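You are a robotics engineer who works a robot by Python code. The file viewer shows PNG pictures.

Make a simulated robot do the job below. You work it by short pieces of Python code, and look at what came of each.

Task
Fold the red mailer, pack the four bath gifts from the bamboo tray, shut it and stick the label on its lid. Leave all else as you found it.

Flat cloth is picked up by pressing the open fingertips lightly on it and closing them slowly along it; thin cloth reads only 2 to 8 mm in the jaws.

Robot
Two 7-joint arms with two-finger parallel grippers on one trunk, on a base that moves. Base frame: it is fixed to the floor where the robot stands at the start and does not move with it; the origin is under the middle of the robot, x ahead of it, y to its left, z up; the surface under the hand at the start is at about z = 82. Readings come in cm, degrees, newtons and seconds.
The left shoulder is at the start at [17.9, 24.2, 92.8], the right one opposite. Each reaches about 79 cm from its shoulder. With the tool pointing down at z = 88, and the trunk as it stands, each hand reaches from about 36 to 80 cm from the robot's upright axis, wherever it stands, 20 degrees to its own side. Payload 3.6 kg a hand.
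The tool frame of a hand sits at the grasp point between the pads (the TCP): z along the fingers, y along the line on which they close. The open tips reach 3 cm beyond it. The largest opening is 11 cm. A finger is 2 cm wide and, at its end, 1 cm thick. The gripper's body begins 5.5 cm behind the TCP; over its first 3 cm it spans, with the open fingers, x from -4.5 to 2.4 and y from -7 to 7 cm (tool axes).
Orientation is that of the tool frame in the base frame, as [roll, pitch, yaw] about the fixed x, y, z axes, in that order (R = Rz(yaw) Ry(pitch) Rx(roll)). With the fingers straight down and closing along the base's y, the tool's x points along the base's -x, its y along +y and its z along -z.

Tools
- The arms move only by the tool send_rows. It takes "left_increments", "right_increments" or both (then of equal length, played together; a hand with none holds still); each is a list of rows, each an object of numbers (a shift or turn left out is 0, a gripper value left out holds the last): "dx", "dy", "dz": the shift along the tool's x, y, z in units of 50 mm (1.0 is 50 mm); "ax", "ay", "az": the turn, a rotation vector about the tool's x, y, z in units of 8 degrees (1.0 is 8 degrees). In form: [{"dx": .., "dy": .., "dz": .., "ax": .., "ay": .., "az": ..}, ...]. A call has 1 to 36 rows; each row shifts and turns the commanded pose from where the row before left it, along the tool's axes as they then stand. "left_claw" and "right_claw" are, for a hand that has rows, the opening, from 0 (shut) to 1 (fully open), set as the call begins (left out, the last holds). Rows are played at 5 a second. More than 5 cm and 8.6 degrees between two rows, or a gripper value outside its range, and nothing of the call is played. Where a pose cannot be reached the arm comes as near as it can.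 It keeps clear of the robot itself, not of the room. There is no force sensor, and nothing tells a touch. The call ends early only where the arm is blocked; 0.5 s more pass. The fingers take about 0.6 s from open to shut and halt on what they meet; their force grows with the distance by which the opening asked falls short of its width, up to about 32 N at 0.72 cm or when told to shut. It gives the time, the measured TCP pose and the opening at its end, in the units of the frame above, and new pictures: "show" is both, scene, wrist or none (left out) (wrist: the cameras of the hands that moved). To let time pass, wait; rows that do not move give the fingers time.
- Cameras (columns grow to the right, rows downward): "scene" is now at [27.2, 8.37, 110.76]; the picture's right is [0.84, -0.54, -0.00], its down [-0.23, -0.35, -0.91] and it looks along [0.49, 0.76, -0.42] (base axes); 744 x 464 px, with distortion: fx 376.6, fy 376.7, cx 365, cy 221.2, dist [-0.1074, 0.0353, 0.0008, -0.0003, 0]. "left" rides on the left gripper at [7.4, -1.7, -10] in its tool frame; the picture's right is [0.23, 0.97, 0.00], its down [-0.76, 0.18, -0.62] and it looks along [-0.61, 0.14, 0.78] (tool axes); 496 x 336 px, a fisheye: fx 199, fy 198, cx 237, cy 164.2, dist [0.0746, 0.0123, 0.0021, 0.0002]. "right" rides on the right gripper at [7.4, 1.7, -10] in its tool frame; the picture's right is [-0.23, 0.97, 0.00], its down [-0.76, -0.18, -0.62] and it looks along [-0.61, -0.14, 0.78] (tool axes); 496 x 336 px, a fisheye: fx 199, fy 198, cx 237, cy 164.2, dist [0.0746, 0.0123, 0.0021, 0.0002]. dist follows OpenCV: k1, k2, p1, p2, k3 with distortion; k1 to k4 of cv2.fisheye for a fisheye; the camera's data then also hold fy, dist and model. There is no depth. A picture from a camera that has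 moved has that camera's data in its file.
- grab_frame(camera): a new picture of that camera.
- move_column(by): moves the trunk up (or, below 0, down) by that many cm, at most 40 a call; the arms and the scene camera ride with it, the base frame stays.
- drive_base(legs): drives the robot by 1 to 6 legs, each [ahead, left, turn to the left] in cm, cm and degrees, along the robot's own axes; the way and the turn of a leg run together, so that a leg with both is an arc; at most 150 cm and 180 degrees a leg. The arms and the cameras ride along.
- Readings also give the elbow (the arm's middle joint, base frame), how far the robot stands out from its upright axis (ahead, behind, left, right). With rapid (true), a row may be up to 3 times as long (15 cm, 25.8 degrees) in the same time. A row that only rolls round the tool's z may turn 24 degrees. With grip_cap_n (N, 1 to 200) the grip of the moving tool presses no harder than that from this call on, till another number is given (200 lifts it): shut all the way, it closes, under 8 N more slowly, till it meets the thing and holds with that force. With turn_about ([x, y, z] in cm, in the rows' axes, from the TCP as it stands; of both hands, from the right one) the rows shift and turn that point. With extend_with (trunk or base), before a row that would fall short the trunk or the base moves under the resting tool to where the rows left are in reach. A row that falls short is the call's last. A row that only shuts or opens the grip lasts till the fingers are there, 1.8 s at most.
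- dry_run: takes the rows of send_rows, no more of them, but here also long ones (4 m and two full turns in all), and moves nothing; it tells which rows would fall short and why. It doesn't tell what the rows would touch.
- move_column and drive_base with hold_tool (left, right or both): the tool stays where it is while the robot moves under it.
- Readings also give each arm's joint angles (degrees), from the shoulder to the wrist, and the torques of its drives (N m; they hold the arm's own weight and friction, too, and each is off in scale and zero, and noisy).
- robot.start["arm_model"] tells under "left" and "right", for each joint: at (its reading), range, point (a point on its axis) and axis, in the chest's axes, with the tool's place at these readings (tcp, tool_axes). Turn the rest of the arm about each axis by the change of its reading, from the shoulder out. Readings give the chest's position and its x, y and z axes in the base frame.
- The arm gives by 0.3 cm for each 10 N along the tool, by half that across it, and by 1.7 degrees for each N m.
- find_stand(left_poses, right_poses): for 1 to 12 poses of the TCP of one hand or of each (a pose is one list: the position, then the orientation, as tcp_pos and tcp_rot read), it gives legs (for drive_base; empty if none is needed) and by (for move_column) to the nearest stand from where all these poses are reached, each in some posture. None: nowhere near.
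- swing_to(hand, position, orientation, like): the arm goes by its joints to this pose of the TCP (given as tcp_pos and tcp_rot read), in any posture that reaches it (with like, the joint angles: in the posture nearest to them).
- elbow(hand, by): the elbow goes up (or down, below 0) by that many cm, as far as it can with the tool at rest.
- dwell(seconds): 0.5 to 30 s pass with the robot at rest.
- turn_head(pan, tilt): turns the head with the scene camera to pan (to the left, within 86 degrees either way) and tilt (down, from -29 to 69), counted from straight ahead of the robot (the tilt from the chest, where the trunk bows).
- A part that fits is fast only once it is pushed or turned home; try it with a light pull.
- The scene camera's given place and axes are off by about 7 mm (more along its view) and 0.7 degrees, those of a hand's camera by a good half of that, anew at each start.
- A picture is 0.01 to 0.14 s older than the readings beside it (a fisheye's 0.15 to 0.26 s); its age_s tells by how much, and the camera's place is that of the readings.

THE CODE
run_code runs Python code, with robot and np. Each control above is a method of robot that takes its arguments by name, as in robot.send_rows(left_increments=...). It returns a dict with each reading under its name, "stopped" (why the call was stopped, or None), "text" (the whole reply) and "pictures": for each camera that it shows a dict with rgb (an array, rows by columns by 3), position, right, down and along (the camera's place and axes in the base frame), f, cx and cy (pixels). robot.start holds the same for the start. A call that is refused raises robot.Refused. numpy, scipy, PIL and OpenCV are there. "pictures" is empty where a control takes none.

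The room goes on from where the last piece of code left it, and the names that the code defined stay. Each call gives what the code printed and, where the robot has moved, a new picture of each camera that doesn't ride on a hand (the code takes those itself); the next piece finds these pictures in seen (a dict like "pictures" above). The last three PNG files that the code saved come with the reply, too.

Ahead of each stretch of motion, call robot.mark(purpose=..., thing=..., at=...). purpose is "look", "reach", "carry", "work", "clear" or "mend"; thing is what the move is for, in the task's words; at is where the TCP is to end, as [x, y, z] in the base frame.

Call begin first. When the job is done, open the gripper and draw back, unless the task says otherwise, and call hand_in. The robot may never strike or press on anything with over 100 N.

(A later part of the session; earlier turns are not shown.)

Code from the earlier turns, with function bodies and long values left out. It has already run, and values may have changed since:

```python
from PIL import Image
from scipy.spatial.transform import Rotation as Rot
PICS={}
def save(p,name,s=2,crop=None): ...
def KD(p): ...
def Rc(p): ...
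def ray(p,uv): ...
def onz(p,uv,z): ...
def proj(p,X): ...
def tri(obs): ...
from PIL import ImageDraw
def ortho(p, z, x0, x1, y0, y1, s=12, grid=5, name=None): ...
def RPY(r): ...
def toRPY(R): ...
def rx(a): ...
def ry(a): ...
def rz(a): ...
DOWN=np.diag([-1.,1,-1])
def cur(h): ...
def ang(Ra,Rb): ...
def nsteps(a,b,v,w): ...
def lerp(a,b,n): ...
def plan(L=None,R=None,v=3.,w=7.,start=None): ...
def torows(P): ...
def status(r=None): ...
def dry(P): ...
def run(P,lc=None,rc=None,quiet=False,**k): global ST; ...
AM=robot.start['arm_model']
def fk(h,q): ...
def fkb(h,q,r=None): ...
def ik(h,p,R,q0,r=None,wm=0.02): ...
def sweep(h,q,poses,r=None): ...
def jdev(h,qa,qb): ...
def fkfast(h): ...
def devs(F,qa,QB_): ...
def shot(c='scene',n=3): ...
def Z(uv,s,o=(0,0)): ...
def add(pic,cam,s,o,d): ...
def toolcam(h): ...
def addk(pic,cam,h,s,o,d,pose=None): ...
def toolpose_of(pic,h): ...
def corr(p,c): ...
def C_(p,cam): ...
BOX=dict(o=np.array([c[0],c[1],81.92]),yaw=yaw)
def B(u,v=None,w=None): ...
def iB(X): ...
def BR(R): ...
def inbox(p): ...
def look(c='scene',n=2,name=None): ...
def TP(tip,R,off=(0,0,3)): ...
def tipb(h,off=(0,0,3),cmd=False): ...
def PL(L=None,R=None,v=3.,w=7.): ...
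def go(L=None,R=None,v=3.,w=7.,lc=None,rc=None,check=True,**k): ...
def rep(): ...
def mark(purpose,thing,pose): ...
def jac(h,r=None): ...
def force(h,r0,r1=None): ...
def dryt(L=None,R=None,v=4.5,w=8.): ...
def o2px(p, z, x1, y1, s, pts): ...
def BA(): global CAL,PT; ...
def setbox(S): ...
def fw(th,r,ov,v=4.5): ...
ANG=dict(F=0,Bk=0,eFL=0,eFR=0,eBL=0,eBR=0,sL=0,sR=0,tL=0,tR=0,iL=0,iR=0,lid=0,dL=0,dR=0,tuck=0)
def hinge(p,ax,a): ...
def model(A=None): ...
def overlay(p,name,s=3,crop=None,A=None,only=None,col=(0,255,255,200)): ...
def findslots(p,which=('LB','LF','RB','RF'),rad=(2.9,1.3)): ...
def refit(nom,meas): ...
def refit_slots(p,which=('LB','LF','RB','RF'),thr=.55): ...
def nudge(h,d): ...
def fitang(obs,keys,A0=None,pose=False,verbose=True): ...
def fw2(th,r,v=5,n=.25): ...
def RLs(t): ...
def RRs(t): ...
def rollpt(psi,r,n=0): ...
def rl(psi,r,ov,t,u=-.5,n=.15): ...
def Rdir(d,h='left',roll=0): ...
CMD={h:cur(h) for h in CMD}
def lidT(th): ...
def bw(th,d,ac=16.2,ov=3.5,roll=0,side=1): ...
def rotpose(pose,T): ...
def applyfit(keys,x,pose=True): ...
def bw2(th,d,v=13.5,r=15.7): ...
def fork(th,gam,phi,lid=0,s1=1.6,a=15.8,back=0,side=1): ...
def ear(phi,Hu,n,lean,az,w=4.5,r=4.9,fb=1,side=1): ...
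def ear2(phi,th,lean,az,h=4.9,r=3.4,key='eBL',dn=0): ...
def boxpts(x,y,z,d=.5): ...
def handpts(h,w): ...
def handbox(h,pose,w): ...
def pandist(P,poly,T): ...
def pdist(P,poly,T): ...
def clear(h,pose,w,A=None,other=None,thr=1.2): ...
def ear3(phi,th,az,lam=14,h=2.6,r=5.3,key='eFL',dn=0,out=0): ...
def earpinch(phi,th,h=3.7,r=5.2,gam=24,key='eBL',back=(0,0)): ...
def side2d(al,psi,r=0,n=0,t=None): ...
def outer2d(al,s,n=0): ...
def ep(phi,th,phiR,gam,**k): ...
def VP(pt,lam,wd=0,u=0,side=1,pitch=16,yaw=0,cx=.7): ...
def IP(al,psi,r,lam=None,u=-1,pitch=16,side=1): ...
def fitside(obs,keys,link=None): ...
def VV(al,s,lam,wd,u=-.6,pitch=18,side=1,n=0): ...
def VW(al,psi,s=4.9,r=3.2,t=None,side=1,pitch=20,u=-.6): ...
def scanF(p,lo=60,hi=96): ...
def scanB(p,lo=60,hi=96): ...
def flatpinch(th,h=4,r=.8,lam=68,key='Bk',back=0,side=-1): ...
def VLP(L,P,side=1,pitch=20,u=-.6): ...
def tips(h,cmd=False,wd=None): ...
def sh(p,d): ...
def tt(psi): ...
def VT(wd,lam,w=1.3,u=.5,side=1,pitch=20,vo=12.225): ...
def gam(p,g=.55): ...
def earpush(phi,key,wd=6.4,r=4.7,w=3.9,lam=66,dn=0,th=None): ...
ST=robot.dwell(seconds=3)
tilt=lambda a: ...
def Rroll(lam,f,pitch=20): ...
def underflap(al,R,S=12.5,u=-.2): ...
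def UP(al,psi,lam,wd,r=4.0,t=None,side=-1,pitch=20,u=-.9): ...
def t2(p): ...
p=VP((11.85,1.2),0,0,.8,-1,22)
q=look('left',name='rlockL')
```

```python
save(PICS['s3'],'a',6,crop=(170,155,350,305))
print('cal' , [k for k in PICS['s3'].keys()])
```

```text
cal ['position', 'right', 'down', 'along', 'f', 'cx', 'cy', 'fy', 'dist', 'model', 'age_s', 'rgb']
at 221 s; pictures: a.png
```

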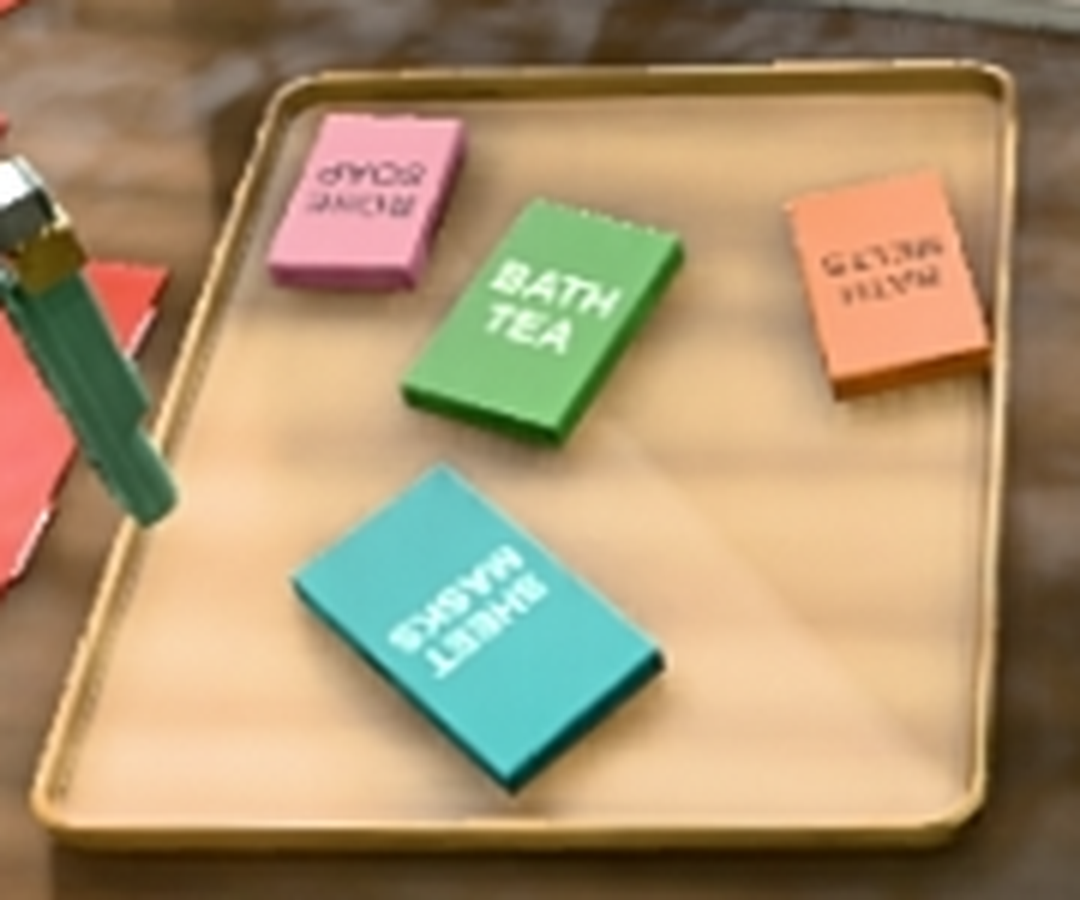

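```python
O1={'pink':[(283,186),(391,181),(473,311),(354,318)],'green':[(514,246),(650,268),(716,437),(558,414)],'orange':[(698,235),(782,203),(959,342),(871,375)],'teal':[(668,477),(984,617),(984,748),(641,592)]}
O2={'pink':[(328,114),(463,120),(409,272),(267,266)],'green':[(539,198),(682,238),(556,432),(401,386)],'orange':[(786,206),(937,171),(991,346),(833,383)],'teal':[(441,463),(662,652),(508,781),(291,577)]}
BOT={'pink':(345,334),'green':(549,431),'orange':(859,392),'teal':(628,610)}
GF={}
for nm,p3 in (('raw',PICS['s3']),('cal',C_(PICS['s3'],'scene'))):
  print(nm)
  for k in O1:
    p1=PICS['s57' if k=='teal' else 's55']
    T=[tri([(p1,Z(a,4,(494,130))),(p3,Z(b,6,(170,155)))]) for a,b in zip(O1[k],O2[k])]
    X=np.array([t[0] for t in T]);res=[round(t[1][0],2) for t in T]
    d=ray(p1,Z(BOT[k],4,(494,130)))[0];o=p1['position'];t=np.dot((X[3]-o)[:2],d[:2])/np.dot(d[:2],d[:2]);zb=(o+t*d)[2]
    e1=(X[1]-X[0]+X[2]-X[3])/2;e2=(X[0]-X[3]+X[1]-X[2])/2
    print(k,'c',X.mean(0).round(2),'z',X[:,2].round(2),'zb',round(zb,2),'h',round(X[3,2]-zb,2),'sizes',np.linalg.norm(e1).round(2),np.linalg.norm(e2).round(2),'ang',np.degrees(np.arctan2(e1[1],e1[0])).round(1),np.degrees(np.arctan2(e2[1],e2[0])).round(1),res)
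    GF[nm,k]=X
```

```text
raw
pink c [68.03 26.84 83.62] z [83.74 83.62 83.58 83.57] zb 82.71 h 0.86 sizes 4.77 6.98 ang -92.0 -2.9 [0.08, 0.01, 0.07, 0.0]
green c [62.8  19.84 83.49] z [83.55 83.48 83.51 83.43] zb 82.61 h 0.82 sizes 5.41 8.5 ang -108.7 -19.3 [0.04, 0.05, 0.12, 0.02]
orange c [64.41  9.12 83.44] z [83.46 83.56 83.4  83.33] zb 82.62 h 0.71 sizes 5.03 7.85 ang -74.6 16.5 [0.07, 0.0, 0.01, 0.14]
teal c [51.19 19.85 83.59] z [83.73 83.47 83.53 83.61] zb 82.77 h 0.84 sizes 9.95 5.49 ang -130.2 -41.1 [0.06, 0.2, 0.22, 0.09]
cal
pink c [68.17 26.63 83.35] z [83.46 83.39 83.31 83.25] zb 82.46 h 0.79 sizes 4.76 6.93 ang -92.3 -2.4 [0.02, 0.09, 0.12, 0.06]
green c [62.93 19.62 83.28] z [83.34 83.32 83.29 83.16] zb 82.35 h 0.81 sizes 5.4 8.42 ang -108.9 -18.9 [0.02, 0.08, 0.11, 0.04]
orange c [64.48  9.   83.35] z [83.34 83.5  83.35 83.22] zb 82.48 h 0.74 sizes 4.96 7.83 ang -74.8 16.9 [0.1, 0.02, 0.02, 0.12]
teal c [51.37 19.52 83.33] z [83.47 83.28 83.29 83.29] zb 82.41 h 0.88 sizes 9.96 5.44 ang -130.2 -40.8 [0.05, 0.11, 0.11, 0.05]
at 221 s; pictures: none, as the robot has not moved
```

```python
print([(j['range']) for j in robot.start['arm_model']['right']['joints']] if 'joints' in robot.start['arm_model']['right'] else robot.start['arm_model']['right'].keys())
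p3=C_(PICS['s3'],'scene')
ortho(p3,83.35,40,80,0,38,s=24,grid=2,name='a')
ortho(PICS['s55'],83.35,40,80,0,38,s=24,grid=2,name='b')
```

```text
dict_keys(['at', 'range', 'point', 'axis', 'slides', 'tcp', 'tool_axes'])
at 221 s; pictures: a.png, b.png
```

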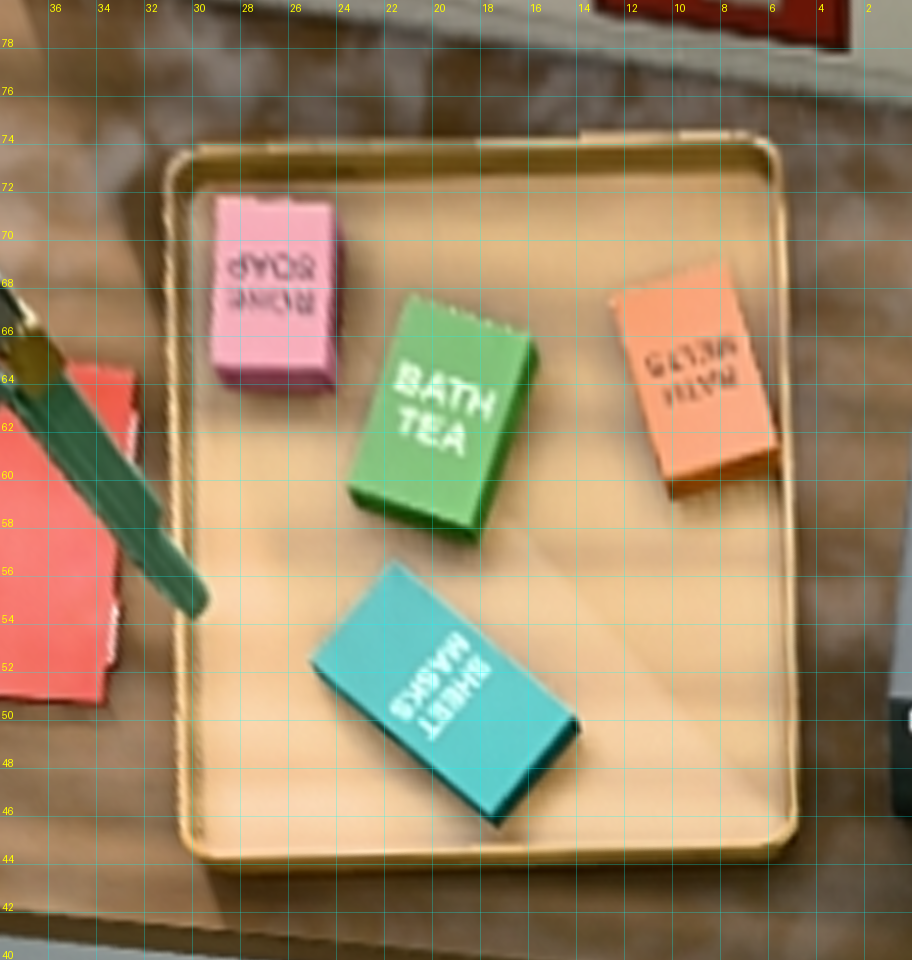

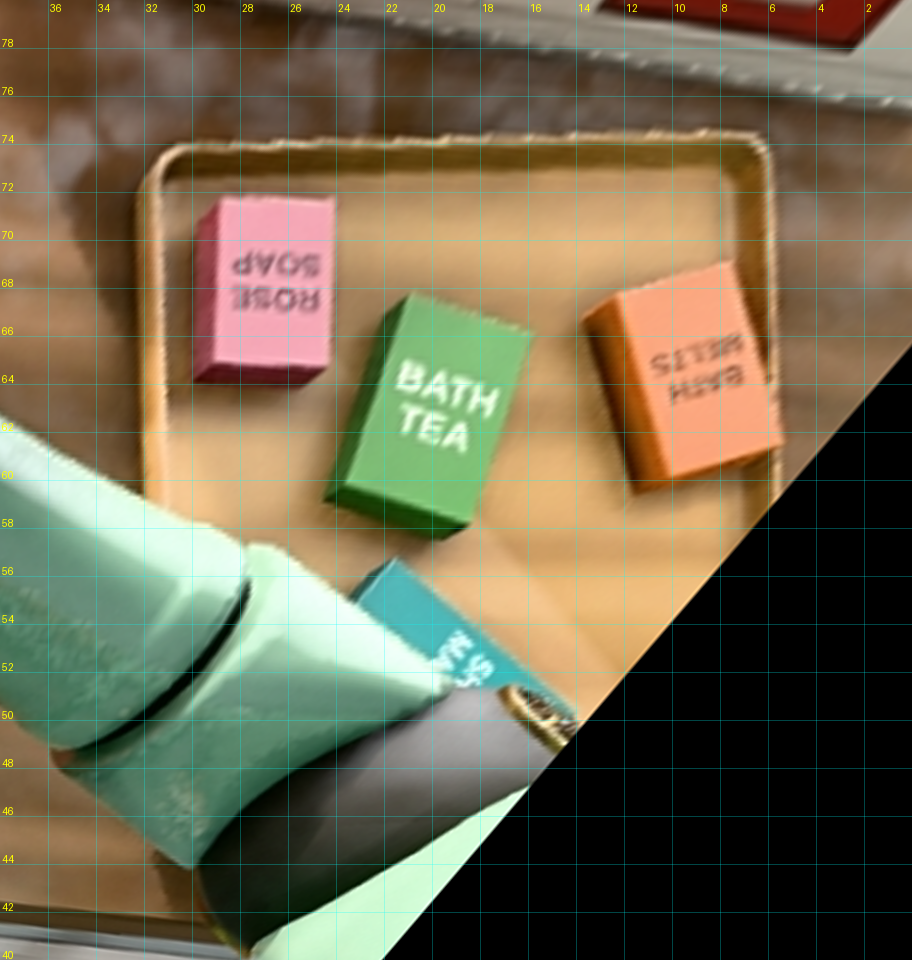

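```python
print(np.array(AM['right']['range']))
G={'pink':dict(c=np.array([68.17,26.63]),L=6.95,W=4.75,a=-2.4),'green':dict(c=np.array([62.93,19.62]),L=8.43,W=5.4,a=-18.9),'orange':dict(c=np.array([64.48,9.0]),L=7.83,W=4.97,a=16.0),'teal':dict(c=np.array([51.37,19.52]),L=9.96,W=5.45,a=49.6)}
def GP(c,psi,pitch,z):
    "pose with lowest finger corner at height z, centre of contact over c"
    R=rz(psi)@ry(-pitch)@DOWN
    tip=np.r_[c,z+abs(np.sin(np.radians(pitch)))*1.0]
    return (tip-R@np.array([0,0,3.]),R)
q0=np.array(ST['right_joint angles'])
for k,g in G.items():
    for psi in (g['a']-90,g['a']):
        for pitch in (0,10,18):
            p=GP(g['c'],psi,pitch,82.7);q,e=ik('right',p[0],p[1],np.array([60,40,-60,90,-120,90,-100.]))
            print(k,round(psi),pitch,q.round(),round(e,2))
for u,v in ((3.5,5),(3.5,-5),(-2.5,5),(-2.5,-5)):
    for psi in (0,-90,90):
        for pitch in (0,10,18):
            p=GP(B(u,v,0)[:2],psi+BOX['yaw'],pitch,82.5);q,e=ik('right',p[0],p[1],q0)
            print((u,v),psi,pitch,q.round(),round(e,2))
```

```text
[[ -66.  170.]
 [ -23.  147.]
 [-147.  147.]
 [   2.  144.]
 [-164.  164.]
 [-164.  164.]
 [-172.  172.]]
pink -92 0 [ 106.   47. -101.   75. -115.   96.  -96.] 0.0
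pink -92 10 [ 109.   43. -108.   78. -122.   99.  -89.] 0.0
pink -92 18 [ 112.   40. -113.   79. -127.  101.  -85.] 0.0
pink -2 0 [ 126.   41. -136.   81.  -90.   72. -172.] 1.54
pink -2 10 [ 113.   52. -112.   87. -111.   79. -172.] 0.0
pink -2 18 [ 111.   58. -110.   95. -118.   72. -164.] 0.0
green -109 0 [ 104.   60.  -98.   82. -119.   98.  -86.] 0.0
green -109 10 [ 109.   56. -106.   83. -125.  102.  -81.] 0.0
green -109 18 [ 112.   51. -112.   84. -130.  106.  -79.] 0.0
green -19 0 [ 118.   58. -119.   82. -106.   88. -172.] 0.0
green -19 10 [ 110.   66. -106.   94. -119.   85. -163.] 0.0
green -19 18 [ 107.   70. -103.  101. -127.   79. -155.] 0.0
orange -74 0 [ 105.   56. -102.   54. -112.   97. -144.] 0.0
orange -74 10 [ 107.   59. -104.   68. -122.   92. -130.] 0.0
orange -74 18 [ 108.   61. -107.   76. -130.   91. -121.] 0.0
orange 16 0 [ 132.   58. -147.   88. -113.   59. -172.] 8.53
orange 16 10 [ 134.   64. -147.   91. -113.   52. -172.] 7.31
orange 16 18 [ 135.   68. -147.   92. -114.   46. -172.] 6.47
teal -40 0 [  97.   81.  -91.  110. -125.  100. -148.] 0.0
teal -40 10 [  89.   84.  -83.  119. -134.   96. -139.] 0.0
teal -40 18 [  80.   87.  -77.  125. -142.   93. -132.] 0.0
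teal 50 0 [ 136.   67. -147.  126. -141.   77. -172.] 10.75
teal 50 10 [ -21.  147.  -23.  109. -164.  -31.  -94.] 1.28
teal 50 18 [ -21.  147.  -26.  110. -153.  -32. -105.] 0.0
(3.5, 5) 0 0 [ 107.   -8. -104.   67. -110.   94. -131.] 0.0
(3.5, 5) 0 10 [ 109.   -7. -106.   77. -117.   89. -118.] 0.0
(3.5, 5) 0 18 [ 111.   -6. -108.   84. -125.   87. -109.] 0.0
(3.5, 5) -90 0 [ 105.   -8. -102.   67. -113.   95.  -42.] 0.0
(3.5, 5) -90 10 [ 106.  -16. -104.   55. -117.  108.  -51.] 0.0
(3.5, 5) -90 18 [  97.  -23.  -90.   43. -150.  130.  -68.] 0.12
(3.5, 5) 90 0 [ 132.  -13. -133.   93.  -90.   43. -172.] 6.49
(3.5, 5) 90 10 [ 131.   -8. -133.   95.  -90.   35. -172.] 5.18
(3.5, 5) 90 18 [ 130.   -4. -133.   97.  -90.   29. -172.] 4.26
(3.5, -5) 0 0 [ 110.   11. -106.   88. -110.   89. -127.] 0.0
(3.5, -5) 0 10 [ 113.   11. -109.   97. -118.   85. -115.] 0.0
(3.5, -5) 0 18 [ 114.   11. -111.  103. -128.   84. -105.] 0.0
(3.5, -5) -90 0 [ 108.   11. -104.   88. -113.   92.  -38.] 0.0
(3.5, -5) -90 10 [ 110.    3. -107.   81. -114.  101.  -42.] 0.0
(3.5, -5) -90 18 [ 111.   -3. -110.   74. -116.  109.  -47.] 0.0
(3.5, -5) 90 0 [ 139.   -5. -142.  106.  -90.   34. -172.] 5.57
(3.5, -5) 90 10 [ 138.    1. -143.  108.  -90.   26. -172.] 4.59
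(3.5, -5) 90 18 [ 137.    5. -144.  110.  -90.   18. -172.] 3.93
(-2.5, 5) 0 0 [ 108.   -5. -103.   82. -111.   92. -118.] 0.0
(-2.5, 5) 0 10 [ 111.   -6. -106.   90. -119.   89. -106.] 0.0
(-2.5, 5) 0 18 [ 113.   -7. -108.   95. -126.   89.  -98.] 0.0
(-2.5, 5) -90 0 [ 107.   -5. -102.   82. -113.   93.  -28.] 0.0
(-2.5, 5) -90 10 [ 108.  -13. -104.   72. -116.  105.  -36.] 0.0
(-2.5, 5) -90 18 [ 107.  -20. -106.   63. -119.  115.  -44.] 0.0
(-2.5, 5) 90 0 [ 132.  -13. -128.   98.  -90.   49. -172.] 4.67
(-2.5, 5) 90 10 [ 131.   -7. -128.  101.  -90.   41. -172.] 3.32
(-2.5, 5) 90 18 [ 130.   -3. -129.  104.  -90.   33. -172.] 2.37
(-2.5, -5) 0 0 [ 111.   12. -106.  102. -112.   88. -115.] 0.0
(-2.5, -5) 0 10 [ 114.   11. -110.  110. -121.   86. -103.] 0.0
(-2.5, -5) 0 18 [ 117.    9. -113.  115. -129.   85.  -93.] 0.0
(-2.5, -5) -90 0 [ 109.   13. -105.  102. -114.   90.  -25.] 0.0
(-2.5, -5) -90 10 [ 112.    5. -107.   95. -114.  100.  -29.] 0.0
(-2.5, -5) -90 18 [ 112.   -1. -110.   89. -115.  107.  -34.] 0.0
(-2.5, -5) 90 0 [ 139.   -3. -136.  113.  -90.   40. -172.] 3.77
(-2.5, -5) 90 10 [ 139.    2. -138.  116.  -90.   31. -172.] 2.77
(-2.5, -5) 90 18 [ 138.    7. -140.  117.  -90.   22. -172.] 2.09
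at 221 s; pictures: none, as the robot has not moved
```

```python
def back(p,d): return (p[0]-p[1][:,2]*d,p[1])
pl=back(VP((11.72,.9),0,0,.9,1,22),9.6);pr=back(CMD['right'],9.3)
for t in (.3,.6,1):
    print(clear('left',back(VP((11.72,.9),0,0,.9,1,22),9.6*t),2.4,thr=.8),'|',clear('right',back(CMD['right'],9.3*t),2.4,thr=.8))
mark('clear','lift both hands out of the folded mailer',pr)
l0=VP((11.72,.75),0,0,.9,1,22)
go([l0],None,v=.1,lc=2.4/11)
go([back(pl,1.),pl],[back(pr,1.),pr],v=2.2)
q=look('right',name='rup');save(gam(q),'a',2)
q=look('left',name='lup');save(gam(q),'b',2)
```

```text
hands 10.6 f+-sL:0.69 f+-tL:0.70 | hands 10.3 f+-tR:0.68 f+-iR:-0.03
hands 10.6 f+-sL:0.69 f+-tL:0.70 | hands 10.5 f+-tR:0.68 f+-iR:0.42
hands 11.6  | hands 11.7 
  left tip [ 1.36 11.66  1.04] err [-0.18 -0.04  0.03] [-0.2  0.1 -0.3] w 2.37 q [  94   46  -90  126 -153  100 -132] tq [ 9.08  0.91  9.69 -0.15 -0.45 -0.21  0.09]
  right tip [  1.66 -11.76   1.39] err [ 0.2   0.09 -0.07] [ 0.1 -0.3 -0. ] w 2.34 q [ 104   26 -101  120 -148  101 -111] tq [12.33  1.08  6.36 -0.52 -0.41 -0.15  0.12]
  left tip [-2.16 11.86 10.16] err [-0.1   0.16  0.11] [-0.3  0.4 -0.2] w 2.37 q [ 105   48  -83  134 -142  113 -135] tq [ 7.9  -0.56  8.96 -1.74 -0.53 -0.35  0.11]
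  right tip [ -1.91 -11.72  10.05] err [ 0.11  0.13 -0.04] [ 0.1 -0.3 -0. ] w 2.34 q [ 115   27  -93  127 -138  110 -112] tq [11.21  0.82  5.8  -1.89 -0.46 -0.23  0.15]
at 223 s; pictures: scene, a.png, b.png
```

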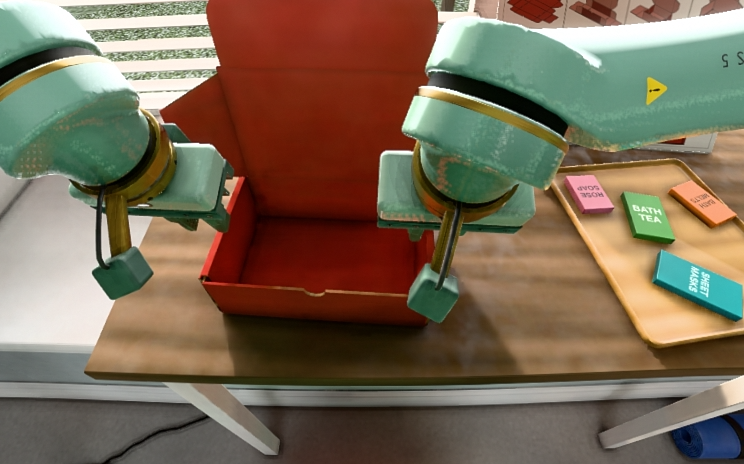

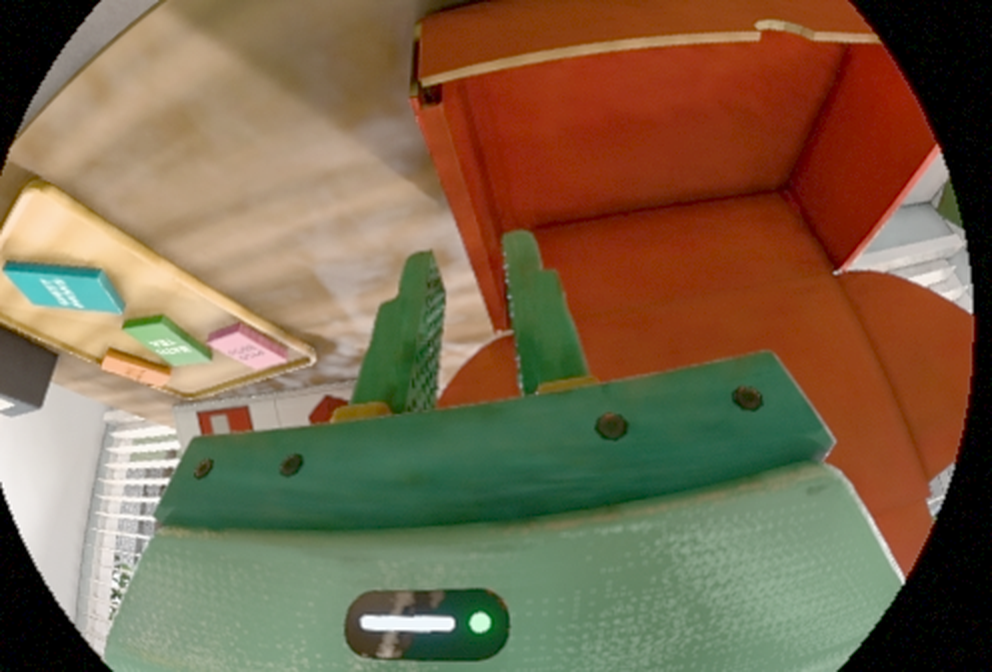

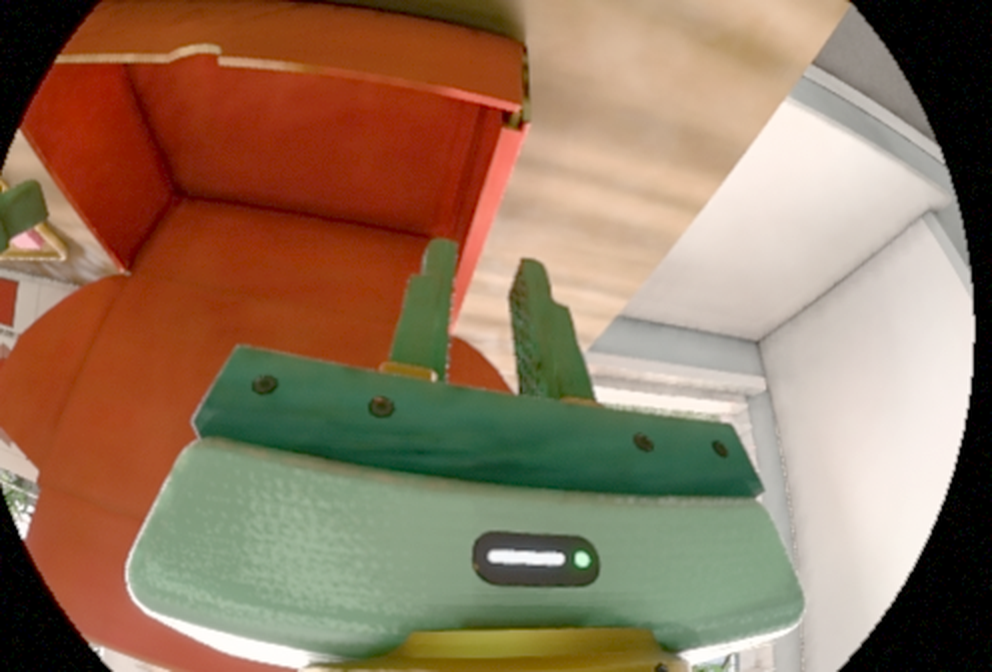

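```python
ANG.update(iR=90,eFR=90,eBR=90)
qr=look('right',n=4,name='rup');ql=look('left',n=4,name='lup');qs=look('scene',n=4,name='s90')
overlay(gam(qr),'a',4,crop=(190,0,496,200),col=(0,255,255,110));overlay(gam(ql),'b',4,crop=(0,0,300,200),col=(0,255,255,110));overlay(qs,'c',3,crop=(140,0,520,340),col=(0,255,255,130))
```

```text
at 223 s; pictures: a.png, b.png, c.png
```

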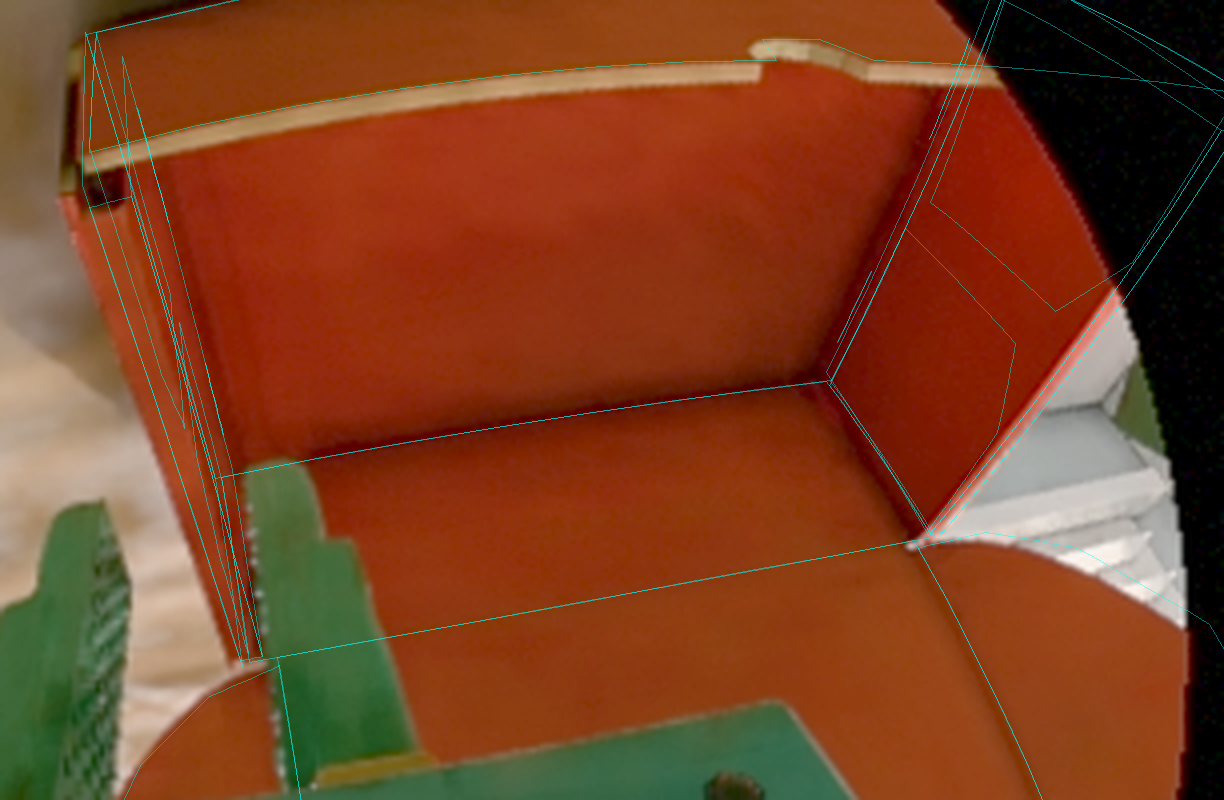

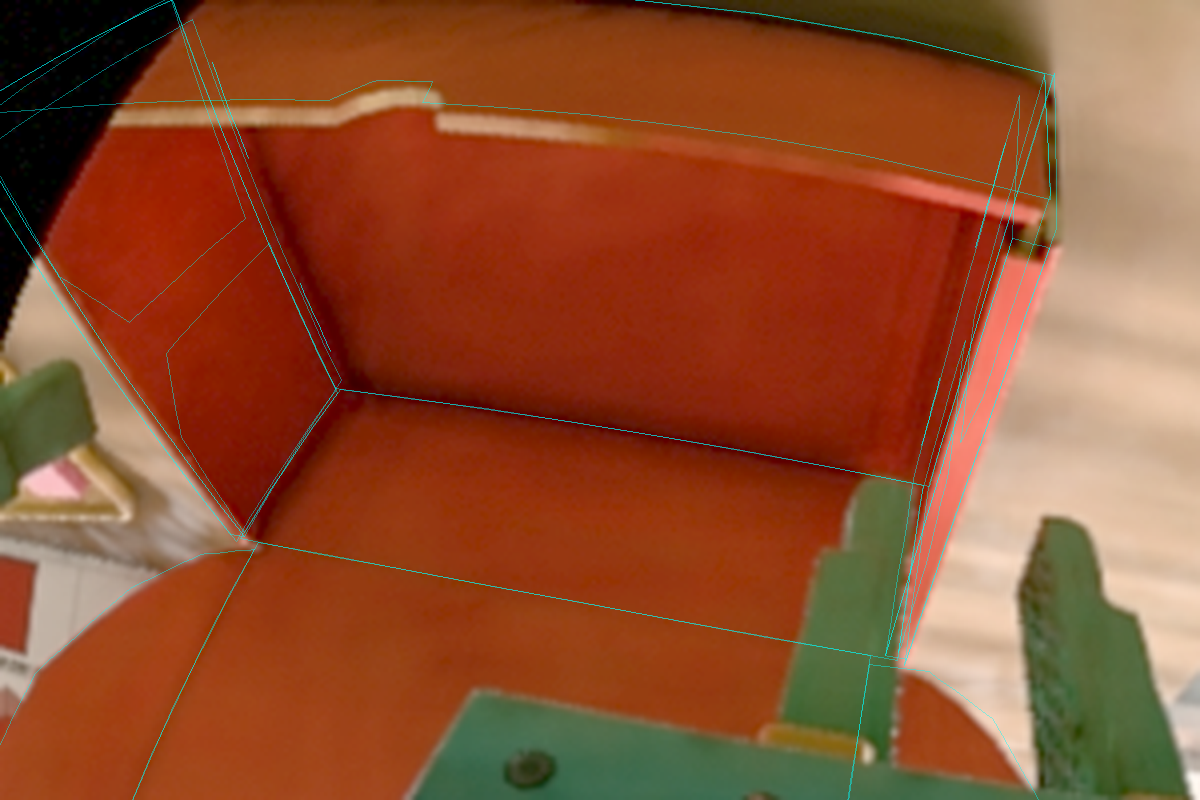

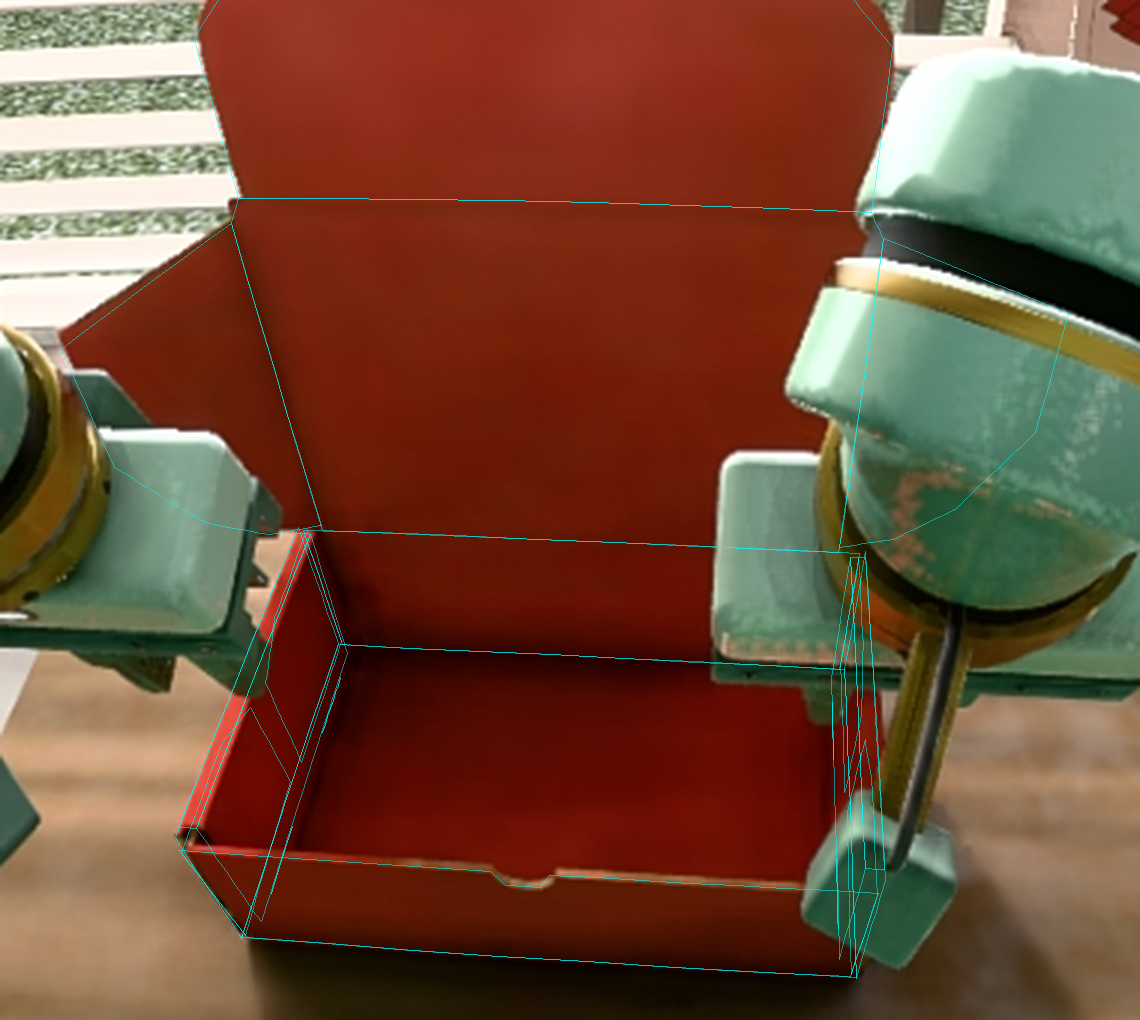

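```python
ANG['F']=88.5
def lidfr(phi):
    "hinge point, s and d directions for a lid turned phi from upright"
    a=np.radians(phi);H=(model()[1]['Bk']@np.array([15.3,0,0,1.]))[:3]
    return H,np.array([-np.sin(a),0,np.cos(a)]),np.array([-np.cos(a),0,-np.sin(a)])
def FP(side,th,phi,beta=28,s=9.,r=4.0,camout=False,bk=0):
    H,S,D=lidfr(phi);t=np.radians(th);b=np.radians(beta)
    e=np.cos(t)*np.array([0,side,0.])+np.sin(t)*D
    z=-np.cos(b)*S-np.sin(b)*e;x=np.cos(b)*e-np.sin(b)*S
    if not camout:x=-x
    R=np.c_[x,np.cross(z,x),z]
    return TP(H+[0,side*11,0]+s*S+r*e-bk*z,R)
def shb(p,d):
    "the same pose as seen by a robot that has driven d back"
    return (p[0]+rz(-6.1)@np.array([d,0,0]),p[1])
for beta in (22,28):
  for h,side,th0 in (('left',1,38),('right',-1,0)):
    for d in (0,10):
        q=np.array(ST[h+'_joint angles']);print(h,'beta',beta,'back',d)
        for th,phi,bk in ((th0,-1.3,6),(th0,-1.3,0),(60,0,0),(95,0,0),(95,25,0),(95,52,0)):
            p=FP(side,th,phi,beta,bk=bk);ps=shb(p,d);q,e=ik(h,ps[0],ps[1],q)
            A={'lid':phi-.5,'dL':th if side>0 else max(th,38),'dR':th}
            print('  ',th,phi,q.round(),round(e,2),clear(h,p,.25,A,other=(FP(-side,th,phi,beta),.25),thr=1.5) if d==0 else '')
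```

```text
left beta 22 back 0
   38 -1.3 [ 121.   53.  -83.  104. -106.  104.  -33.] 0.0 hands 23.3 
   38 -1.3 [ 115.   52.  -86.  106. -107.   95.  -28.] 0.0 hands 20.8 f+-dL:-0.00 f--dL:-0.00
   60 0 [ 119.   51.  -89.  116. -116.   94.    5.] 0.0 hands 15.7 f+-dL:-0.00 f--dL:-0.00
   95 0 [ 128.   40.  -98.  117. -123.  101.   48.] 0.0 hands 7.1 f+-dL:-0.00 f--dL:-0.00
   95 25 [ 132.   42. -113.  144. -157.   99.   80.] 0.15 hands 7.1 f+-dL:-0.00 f--dL:0.00
   95 52 [ 148.  -23. -147.  144. -164.  106.  151.] 4.4 hands 7.1 f+-dL:-0.00 f--sL:1.31 f--tL:1.20 f--iL:1.20 f--dL:-0.00
left beta 22 back 10
   38 -1.3 [ 119.   39.  -85.   76. -108.  105.  -49.] 0.0 
   38 -1.3 [ 116.   38.  -90.   78. -104.   94.  -43.] 0.0 
   60 0 [ 118.   40.  -92.   90. -112.   90.   -9.] 0.0 
   95 0 [ 125.   32. -101.   93. -121.   95.   35.] 0.0 
   95 25 [ 125.   41. -110.  124. -153.   86.   70.] 0.0 
   95 52 [ 146.    4. -147.  130. -164.   86.  127.] 5.17 
right beta 22 back 0
   0 -1.3 [121.  39. -86.  88. -97. 105. -67.] 0.0 hands 23.7 
   0 -1.3 [115.  38. -87.  92. -98.  97. -61.] 0.0 hands 20.8 f+-dR:-0.00 f--dR:-0.00
   60 0 [ 123.   36.  -93.  116. -118.   93.   27.] 0.0 hands 15.7 f+-dR:-0.00 f--dR:-0.00
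   95 0 [ 131.   22. -100.  111. -120.  101.   65.] 0.0 hands 7.1 f+-dR:-0.00 f--dR:-0.00
   95 25 [ 138.   14. -113.  134. -146.  101.  100.] 0.0 hands 7.1 f+-dR:0.00 f--dR:-0.00
   95 52 [ 145.  -23. -135.  139. -164.  115.  140.] 0.53 hands 7.1 f+-sR:1.31 f+-tR:1.20 f+-iR:1.20 f+-dR:-0.00 f--dR:-0.00
right beta 22 back 10
   0 -1.3 [121.  21. -93.  51. -97. 111. -90.] 0.0 
   0 -1.3 [115.  22. -92.  57. -97. 103. -83.] 0.0 
   60 0 [ 121.   28.  -96.   91. -114.   89.   11.] 0.0 
   95 0 [ 127.   17. -103.   87. -119.   96.   49.] 0.0 
   95 25 [ 132.   17. -116.  116. -146.   90.   88.] 0.0 
   95 52 [ 145.  -20. -147.  124. -164.   94.  142.] 0.27 
left beta 28 back 0
   38 -1.3 [ 112.   58.  -73.  109. -107.  101.  -32.] 0.0 hands 26.1 
   38 -1.3 [ 111.   56.  -82.  110. -107.   89.  -26.] 0.0 hands 23.2 f+-dL:-0.00 f--dL:-0.00
   60 0 [ 116.   55.  -87.  120. -119.   89.    9.] 0.0 hands 16.6 f+-dL:-0.00 f--dL:-0.00
   95 0 [ 128.   41. -100.  123. -129.   99.   54.] 0.0 hands 6.9 f+-dL:-0.00 f--dL:0.00
   95 25 [ 141.   34. -124.  144. -159.   93.   93.] 1.27 hands 6.9 f+-dL:-0.00 f--dL:0.00
   95 52 [ 148.  -23. -147.  144. -164.  110.  150.] 4.79 hands 6.9 f+-dL:0.00 f--sL:1.29 f--tL:1.18 f--iL:1.18 f--dL:-0.00
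left beta 28 back 10
   38 -1.3 [ 112.   44.  -75.   82. -111.  103.  -47.] 0.0 
   38 -1.3 [ 112.   42.  -86.   82. -103.   88.  -41.] 0.0 
   60 0 [ 116.   44.  -90.   96. -114.   84.   -4.] 0.0 
   95 0 [ 125.   34. -102.   99. -126.   91.   42.] 0.0 
   95 25 [ 126.   40. -114.  127. -163.   88.   76.] 0.0 
   95 52 [ 145.   -2. -147.  129. -164.   93.  130.] 6.31 
right beta 28 back 0
   0 -1.3 [117.  43. -83.  90. -94. 101. -67.] 0.0 hands 27.3 
   0 -1.3 [111.  41. -84.  94. -95.  93. -61.] 0.0 hands 24.0 f+-dR:-0.00 f--dR:-0.00
   60 0 [ 123.   39.  -93.  121. -123.   88.   32.] 0.0 hands 16.6 f+-dR:-0.00 f--dR:-0.00
   95 0 [ 132.   22. -102.  115. -125.   99.   70.] 0.0 hands 6.9 f+-dR:-0.00 f--dR:-0.00
   95 25 [ 141.    9. -118.  136. -152.  103.  107.] 0.0 hands 6.9 f+-dR:-0.00 f--dR:-0.00
   95 52 [ 144.  -23. -134.  137. -164.  119.  136.] 2.07 hands 6.9 f+-sR:1.29 f+-tR:1.18 f+-iR:1.18 f+-dR:-0.00 f--dR:-0.00
right beta 28 back 10
   0 -1.3 [118.  26. -89.  54. -94. 108. -89.] 0.0 
   0 -1.3 [112.  25. -88.  59. -94.  99. -83.] 0.0 
   60 0 [ 120.   32.  -95.   97. -118.   83.   17.] 0.0 
   95 0 [ 128.   18. -105.   93. -124.   93.   56.] 0.0 
   95 25 [ 134.   14. -120.  119. -153.   92.   95.] 0.0 
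   95 52 [ 143.  -23. -147.  123. -164.  101.  141.] 1.18
at 223 s; pictures: none, as the robot has not moved
```

```python
def sft(p,d,dz,dl=0): return (p[0]+rz(-6.1)@np.array([d,-dl,0])+[0,0,-dz],p[1])
for beta in (20,):
 for dz in (0,-10,-18):
  for d in (0,8,16):
    out=[]
    for h,side,th0 in (('left',1,38),('right',-1,0)):
        q=np.array(ST[h+'_joint angles']);E=[];Q=[]
        for th,phi,bk in ((th0,-1.3,6),(th0,-1.3,0),(60,0,0),(95,0,0),(95,25,0),(95,40,0),(95,50,0)):
            ps=sft(FP(side,th,phi,beta,bk=bk),d,dz);q,e=ik(h,ps[0],ps[1],q);E.append(e);Q.append(q)
        out.append(f"{np.round(E,1)} {Q[-1].round()}")
    print(beta,dz,d,out)
```

```text
20 0 0 ['[0.  0.  0.  0.  0.  3.4 4.3] [ 150.  -17. -147.  144. -164.  100.  148.]', '[0. 0. 0. 0. 0. 0. 0.] [ 145.  -19. -134.  140. -164.  113.  138.]']
20 0 8 ['[0.  0.  0.  0.  0.  1.4 4.3] [ 149.    5. -147.  135. -164.   84.  129.]', '[0. 0. 0. 0. 0. 0. 0.] [ 146.  -15. -143.  128. -164.   95.  139.]']
20 0 16 ['[0.  0.  0.  0.  0.  0.6 3.7] [ 142.   13. -147.  119. -164.   70.  119.]', '[1.6 0.9 5.  4.3 0.  0.  0.1] [ 141.  -10. -147.  114. -164.   83.  133.]']
20 -10 0 ['[0.  0.  0.  0.  0.  2.6 5.1] [ 170.    6. -139.  144. -145.   77.  126.]', '[0. 0. 0. 0. 0. 0. 0.] [ 153.    1. -117.  143. -158.  115.  115.]']
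20 -10 8 ['[0.  0.  0.  0.  0.  0.  1.3] [ 164.   15. -147.  140. -164.   74.  125.]', '[0. 0. 0. 0. 0. 0. 0.] [ 148.    7. -124.  131. -163.  104.  109.]']
20 -10 16 ['[0.3 0.  0.  0.  0.  0.  1.1] [ 156.   19. -147.  124. -164.   65.  118.]', '[ 3.9  2.6  3.1  2.5 10.8  0.   0. ] [ 142.   10. -127.  117. -164.   92.  103.]']
20 -18 0 ['[0.  0.  0.  0.  0.  0.  3.2] [ 135.   40.  -88.  144. -164.  126.   60.]', '[0. 0. 0. 0. 0. 0. 0.] [ 157.   13. -105.  140. -151.  116.   96.]']
20 -18 8 ['[0. 0. 0. 0. 0. 0. 0.] [ 147.   43. -114.  139. -164.   95.   80.]', '[1.7 0.  0.  0.  0.  0.  0. ] [ 151.   16. -113.  129. -156.  105.   92.]']
20 -18 16 ['[ 2.9  1.6  0.5  1.2 10.3 15.6 18.8] [ 129.  -16. -122.    2. -110.  113.  -11.]', '[6.4 4.7 0.8 0.2 8.7 0.  0. ] [ 145.   16. -116.  114. -157.   94.   88.]']
at 223 s; pictures: none, as the robot has not moved
```

```python
def up(p,d): return (p[0]+[0,0,d],p[1])
def pathclear(h,P,w,A=None,thr=1.5,step=2,other=None):
    for i in list(range(0,len(P),step))+[len(P)-1]:
        c=clear(h,P[i],w,A,other=other or (up(P[i],200),1),thr=thr).split(' ',2)[2]
        if c: print('   ',h,i,iB(P[i][0]+P[i][1][:,2]*3).round(1),c)
g=G['pink'];pre=up(GP(g['c'],g['a']-90,12,82.7),6)
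lw=sh(FP(1,38,-1.3,22,bk=6),(0,7,0))
mid=TP((0,-22,12),rz(-30)@ry(-16)@DOWN)
P=PL([lw],[mid,pre],4,8)
print(len(P['left']));pathclear('left',P['left'],3);pathclear('right',P['right'],8)
print(dryt([lw],[mid,pre],4,8))
```

```text
25
    left 8 [ 0.6 17.1 15.7] f--dL:0.72
    left 10 [ 1.3 18.4 17.1] f--dL:0.65
(24, 'every row is in reach')
at 223 s; pictures: scene
```

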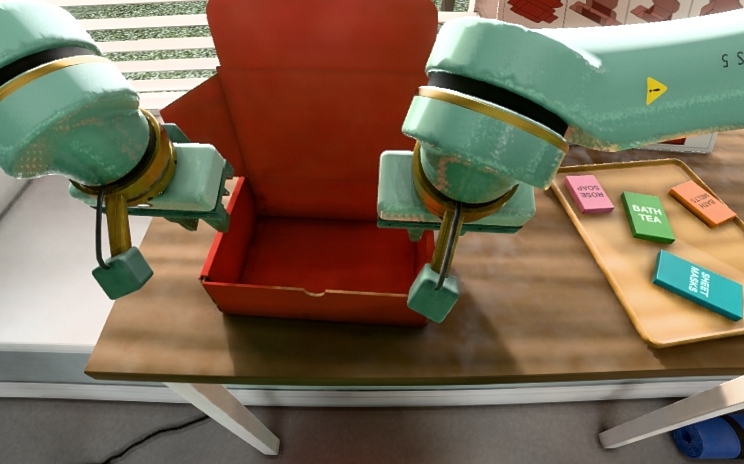

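```python
from scipy.spatial.transform import Slerp
def flow(h,wps,v=4.,w=8.,rad=4.,n=None,ease=.45,start=None):
    "poses, one per row, along a path with rounded corners; slow at the end"
    W=[start or CMD[h]]+list(wps);D=[W[0]]
    def seg(a,b,t): 
        rv=Rot.from_matrix(a[1].T@b[1]).as_rotvec();return (a[0]+(b[0]-a[0])*t,a[1]@Rot.from_rotvec(rv*t).as_matrix())
    prev=W[0]
    for i in range(1,len(W)):
        if i<len(W)-1:
            r=rad[i-1] if hasattr(rad,'__len__') else rad
            la=np.linalg.norm(W[i][0]-W[i-1][0]);lb=np.linalg.norm(W[i+1][0]-W[i][0])
            a=seg(W[i],W[i-1],min(.5,r/max(la,1e-6)));b=seg(W[i],W[i+1],min(.5,r/max(lb,1e-6)))
            D+=[seg(prev,a,t) for t in np.linspace(0,1,30)[1:]]+[seg(seg(a,W[i],t),seg(W[i],b,t),t) for t in np.linspace(0,1,20)[1:]];prev=b
        else: D+=[seg(prev,W[i],t) for t in np.linspace(0,1,30)[1:]]
    def cost(a,b):
        rv=np.degrees(Rot.from_matrix(a[1].T@b[1]).as_rotvec());return max(np.linalg.norm(b[0]-a[0])/v,np.linalg.norm(rv)/w,1e-9)
    c=np.r_[0,np.cumsum([cost(a,b) for a,b in zip(D,D[1:])])]
    k=int(np.ceil(c[-1]+(1-ease)*2.5)) if n is None else n
    sp=np.ones(k)
    if k>3: sp[0]=(1+ease)/2;sp[-1]=ease*.7;sp[-2]=(1+ease)/2-.1
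    ts=np.cumsum(sp)/sp.sum()*c[-1];out=[]
    for t in ts:
        j=min(max(np.searchsorted(c,t),1),len(c)-1);out.append(seg(D[j-1],D[j],np.clip((t-c[j-1])/(c[j]-c[j-1]),0,1)))
    return out
def flow2(L=None,R=None,**k):
    n=max(len(flow(h,x,**k)) for h,x in (('left',L),('right',R)) if x)
    return (flow('left',L,n=n,**k) if L else None,flow('right',R,n=n,**k) if R else None)
def play(L=None,R=None,**k): go(L,R,v=4.95,w=8.55,**k)
lm=lerp(CMD['left'],lw,10)[3];lm=sh(lm,(-2.5,2,0))
FL,FR=flow2([lm,lw],[mid,pre],v=4,w=8.3,rad=8)
print(len(FL));pathclear('left',FL,3);pathclear('right',FR,8)
mark('reach','rose soap',pre)
play(FL,FR,lc=3/11,rc=8.0/11)
q=look('right',n=3,name='gp');save(q,'a',2)
```

```text
18
  left tip [ 4.22 23.09 22.08] err [ 0.11  0.18 -0.17] [-0.3  0.2 -0.5] w 3.0 q [  99   56  -53  100 -127  128  -55] tq [ 9.14  0.52  9.49 -1.06  0.11 -0.24  0.09]
  right tip [ 14.72 -37.82   6.58] err [ 0.1   0.11 -0.13] [ 0.  -0.2 -0.3] w 7.96 q [ 108   44  -95   79 -136  116  -98] tq [15.06  0.94  6.44 -1.03 -0.25 -0.07  0.14]
at 228 s; pictures: scene, a.png
```

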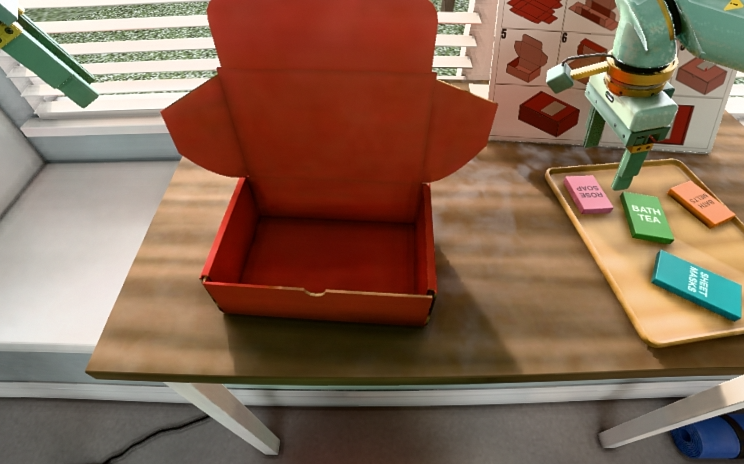

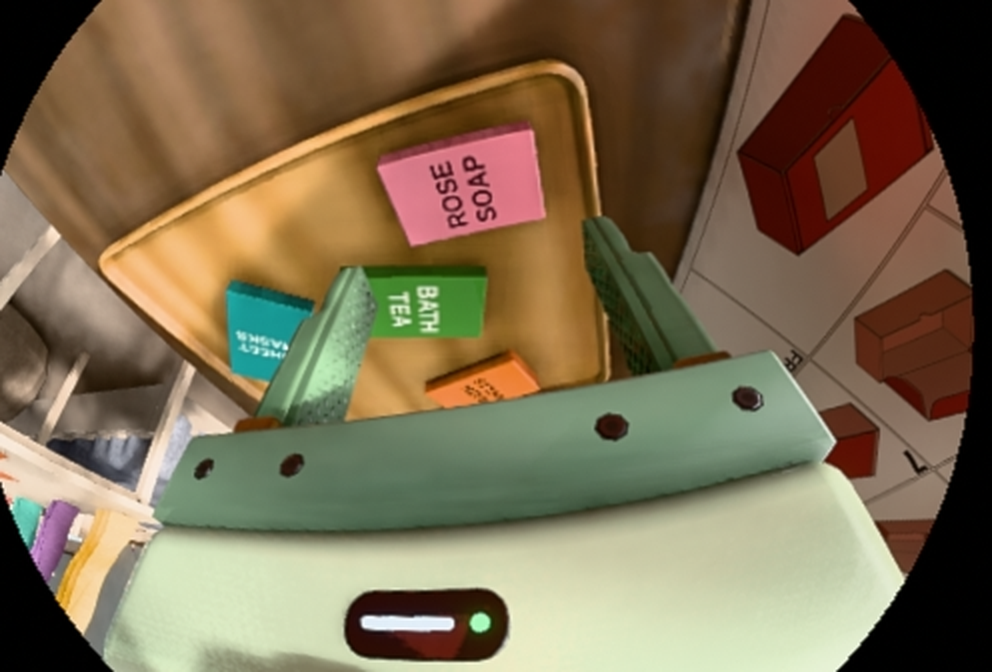

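```python
def gcorn(g,z):
    a=np.radians(g['a']);e=np.array([np.cos(a),np.sin(a)]);f=np.array([-e[1],e[0]])
    return np.array([np.r_[g['c']+i*g['L']/2*e+j*g['W']/2*f,z] for i,j in ((1,1),(1,-1),(-1,-1),(-1,1))])
def govl(p,name,s=5,crop=(100,20,330,220),zt=83.35,zb=82.45,keys=None):
    im=Image.fromarray(p['rgb']).crop(crop);im=im.resize((im.width*s,im.height*s),Image.LANCZOS);d=ImageDraw.Draw(im,'RGBA')
    for k in keys or G:
        for z,col in ((zt,(0,255,255,220)),(zb,(255,255,0,120))):
            Pn=gcorn(G[k],z);pts=np.concatenate([np.linspace(a,b,6) for a,b in zip(Pn,np.roll(Pn,-1,0))]);uv=(proj(p,pts)+.5-crop[:2])*s
            d.line([tuple(x) for x in uv],fill=col,width=1)
    im.save(name+'.png')
q=look('right',n=4,name='gp');govl(q,'a');save(q,'b',5,crop=(100,20,330,220))
```

```text
at 228 s; pictures: a.png, b.png
```

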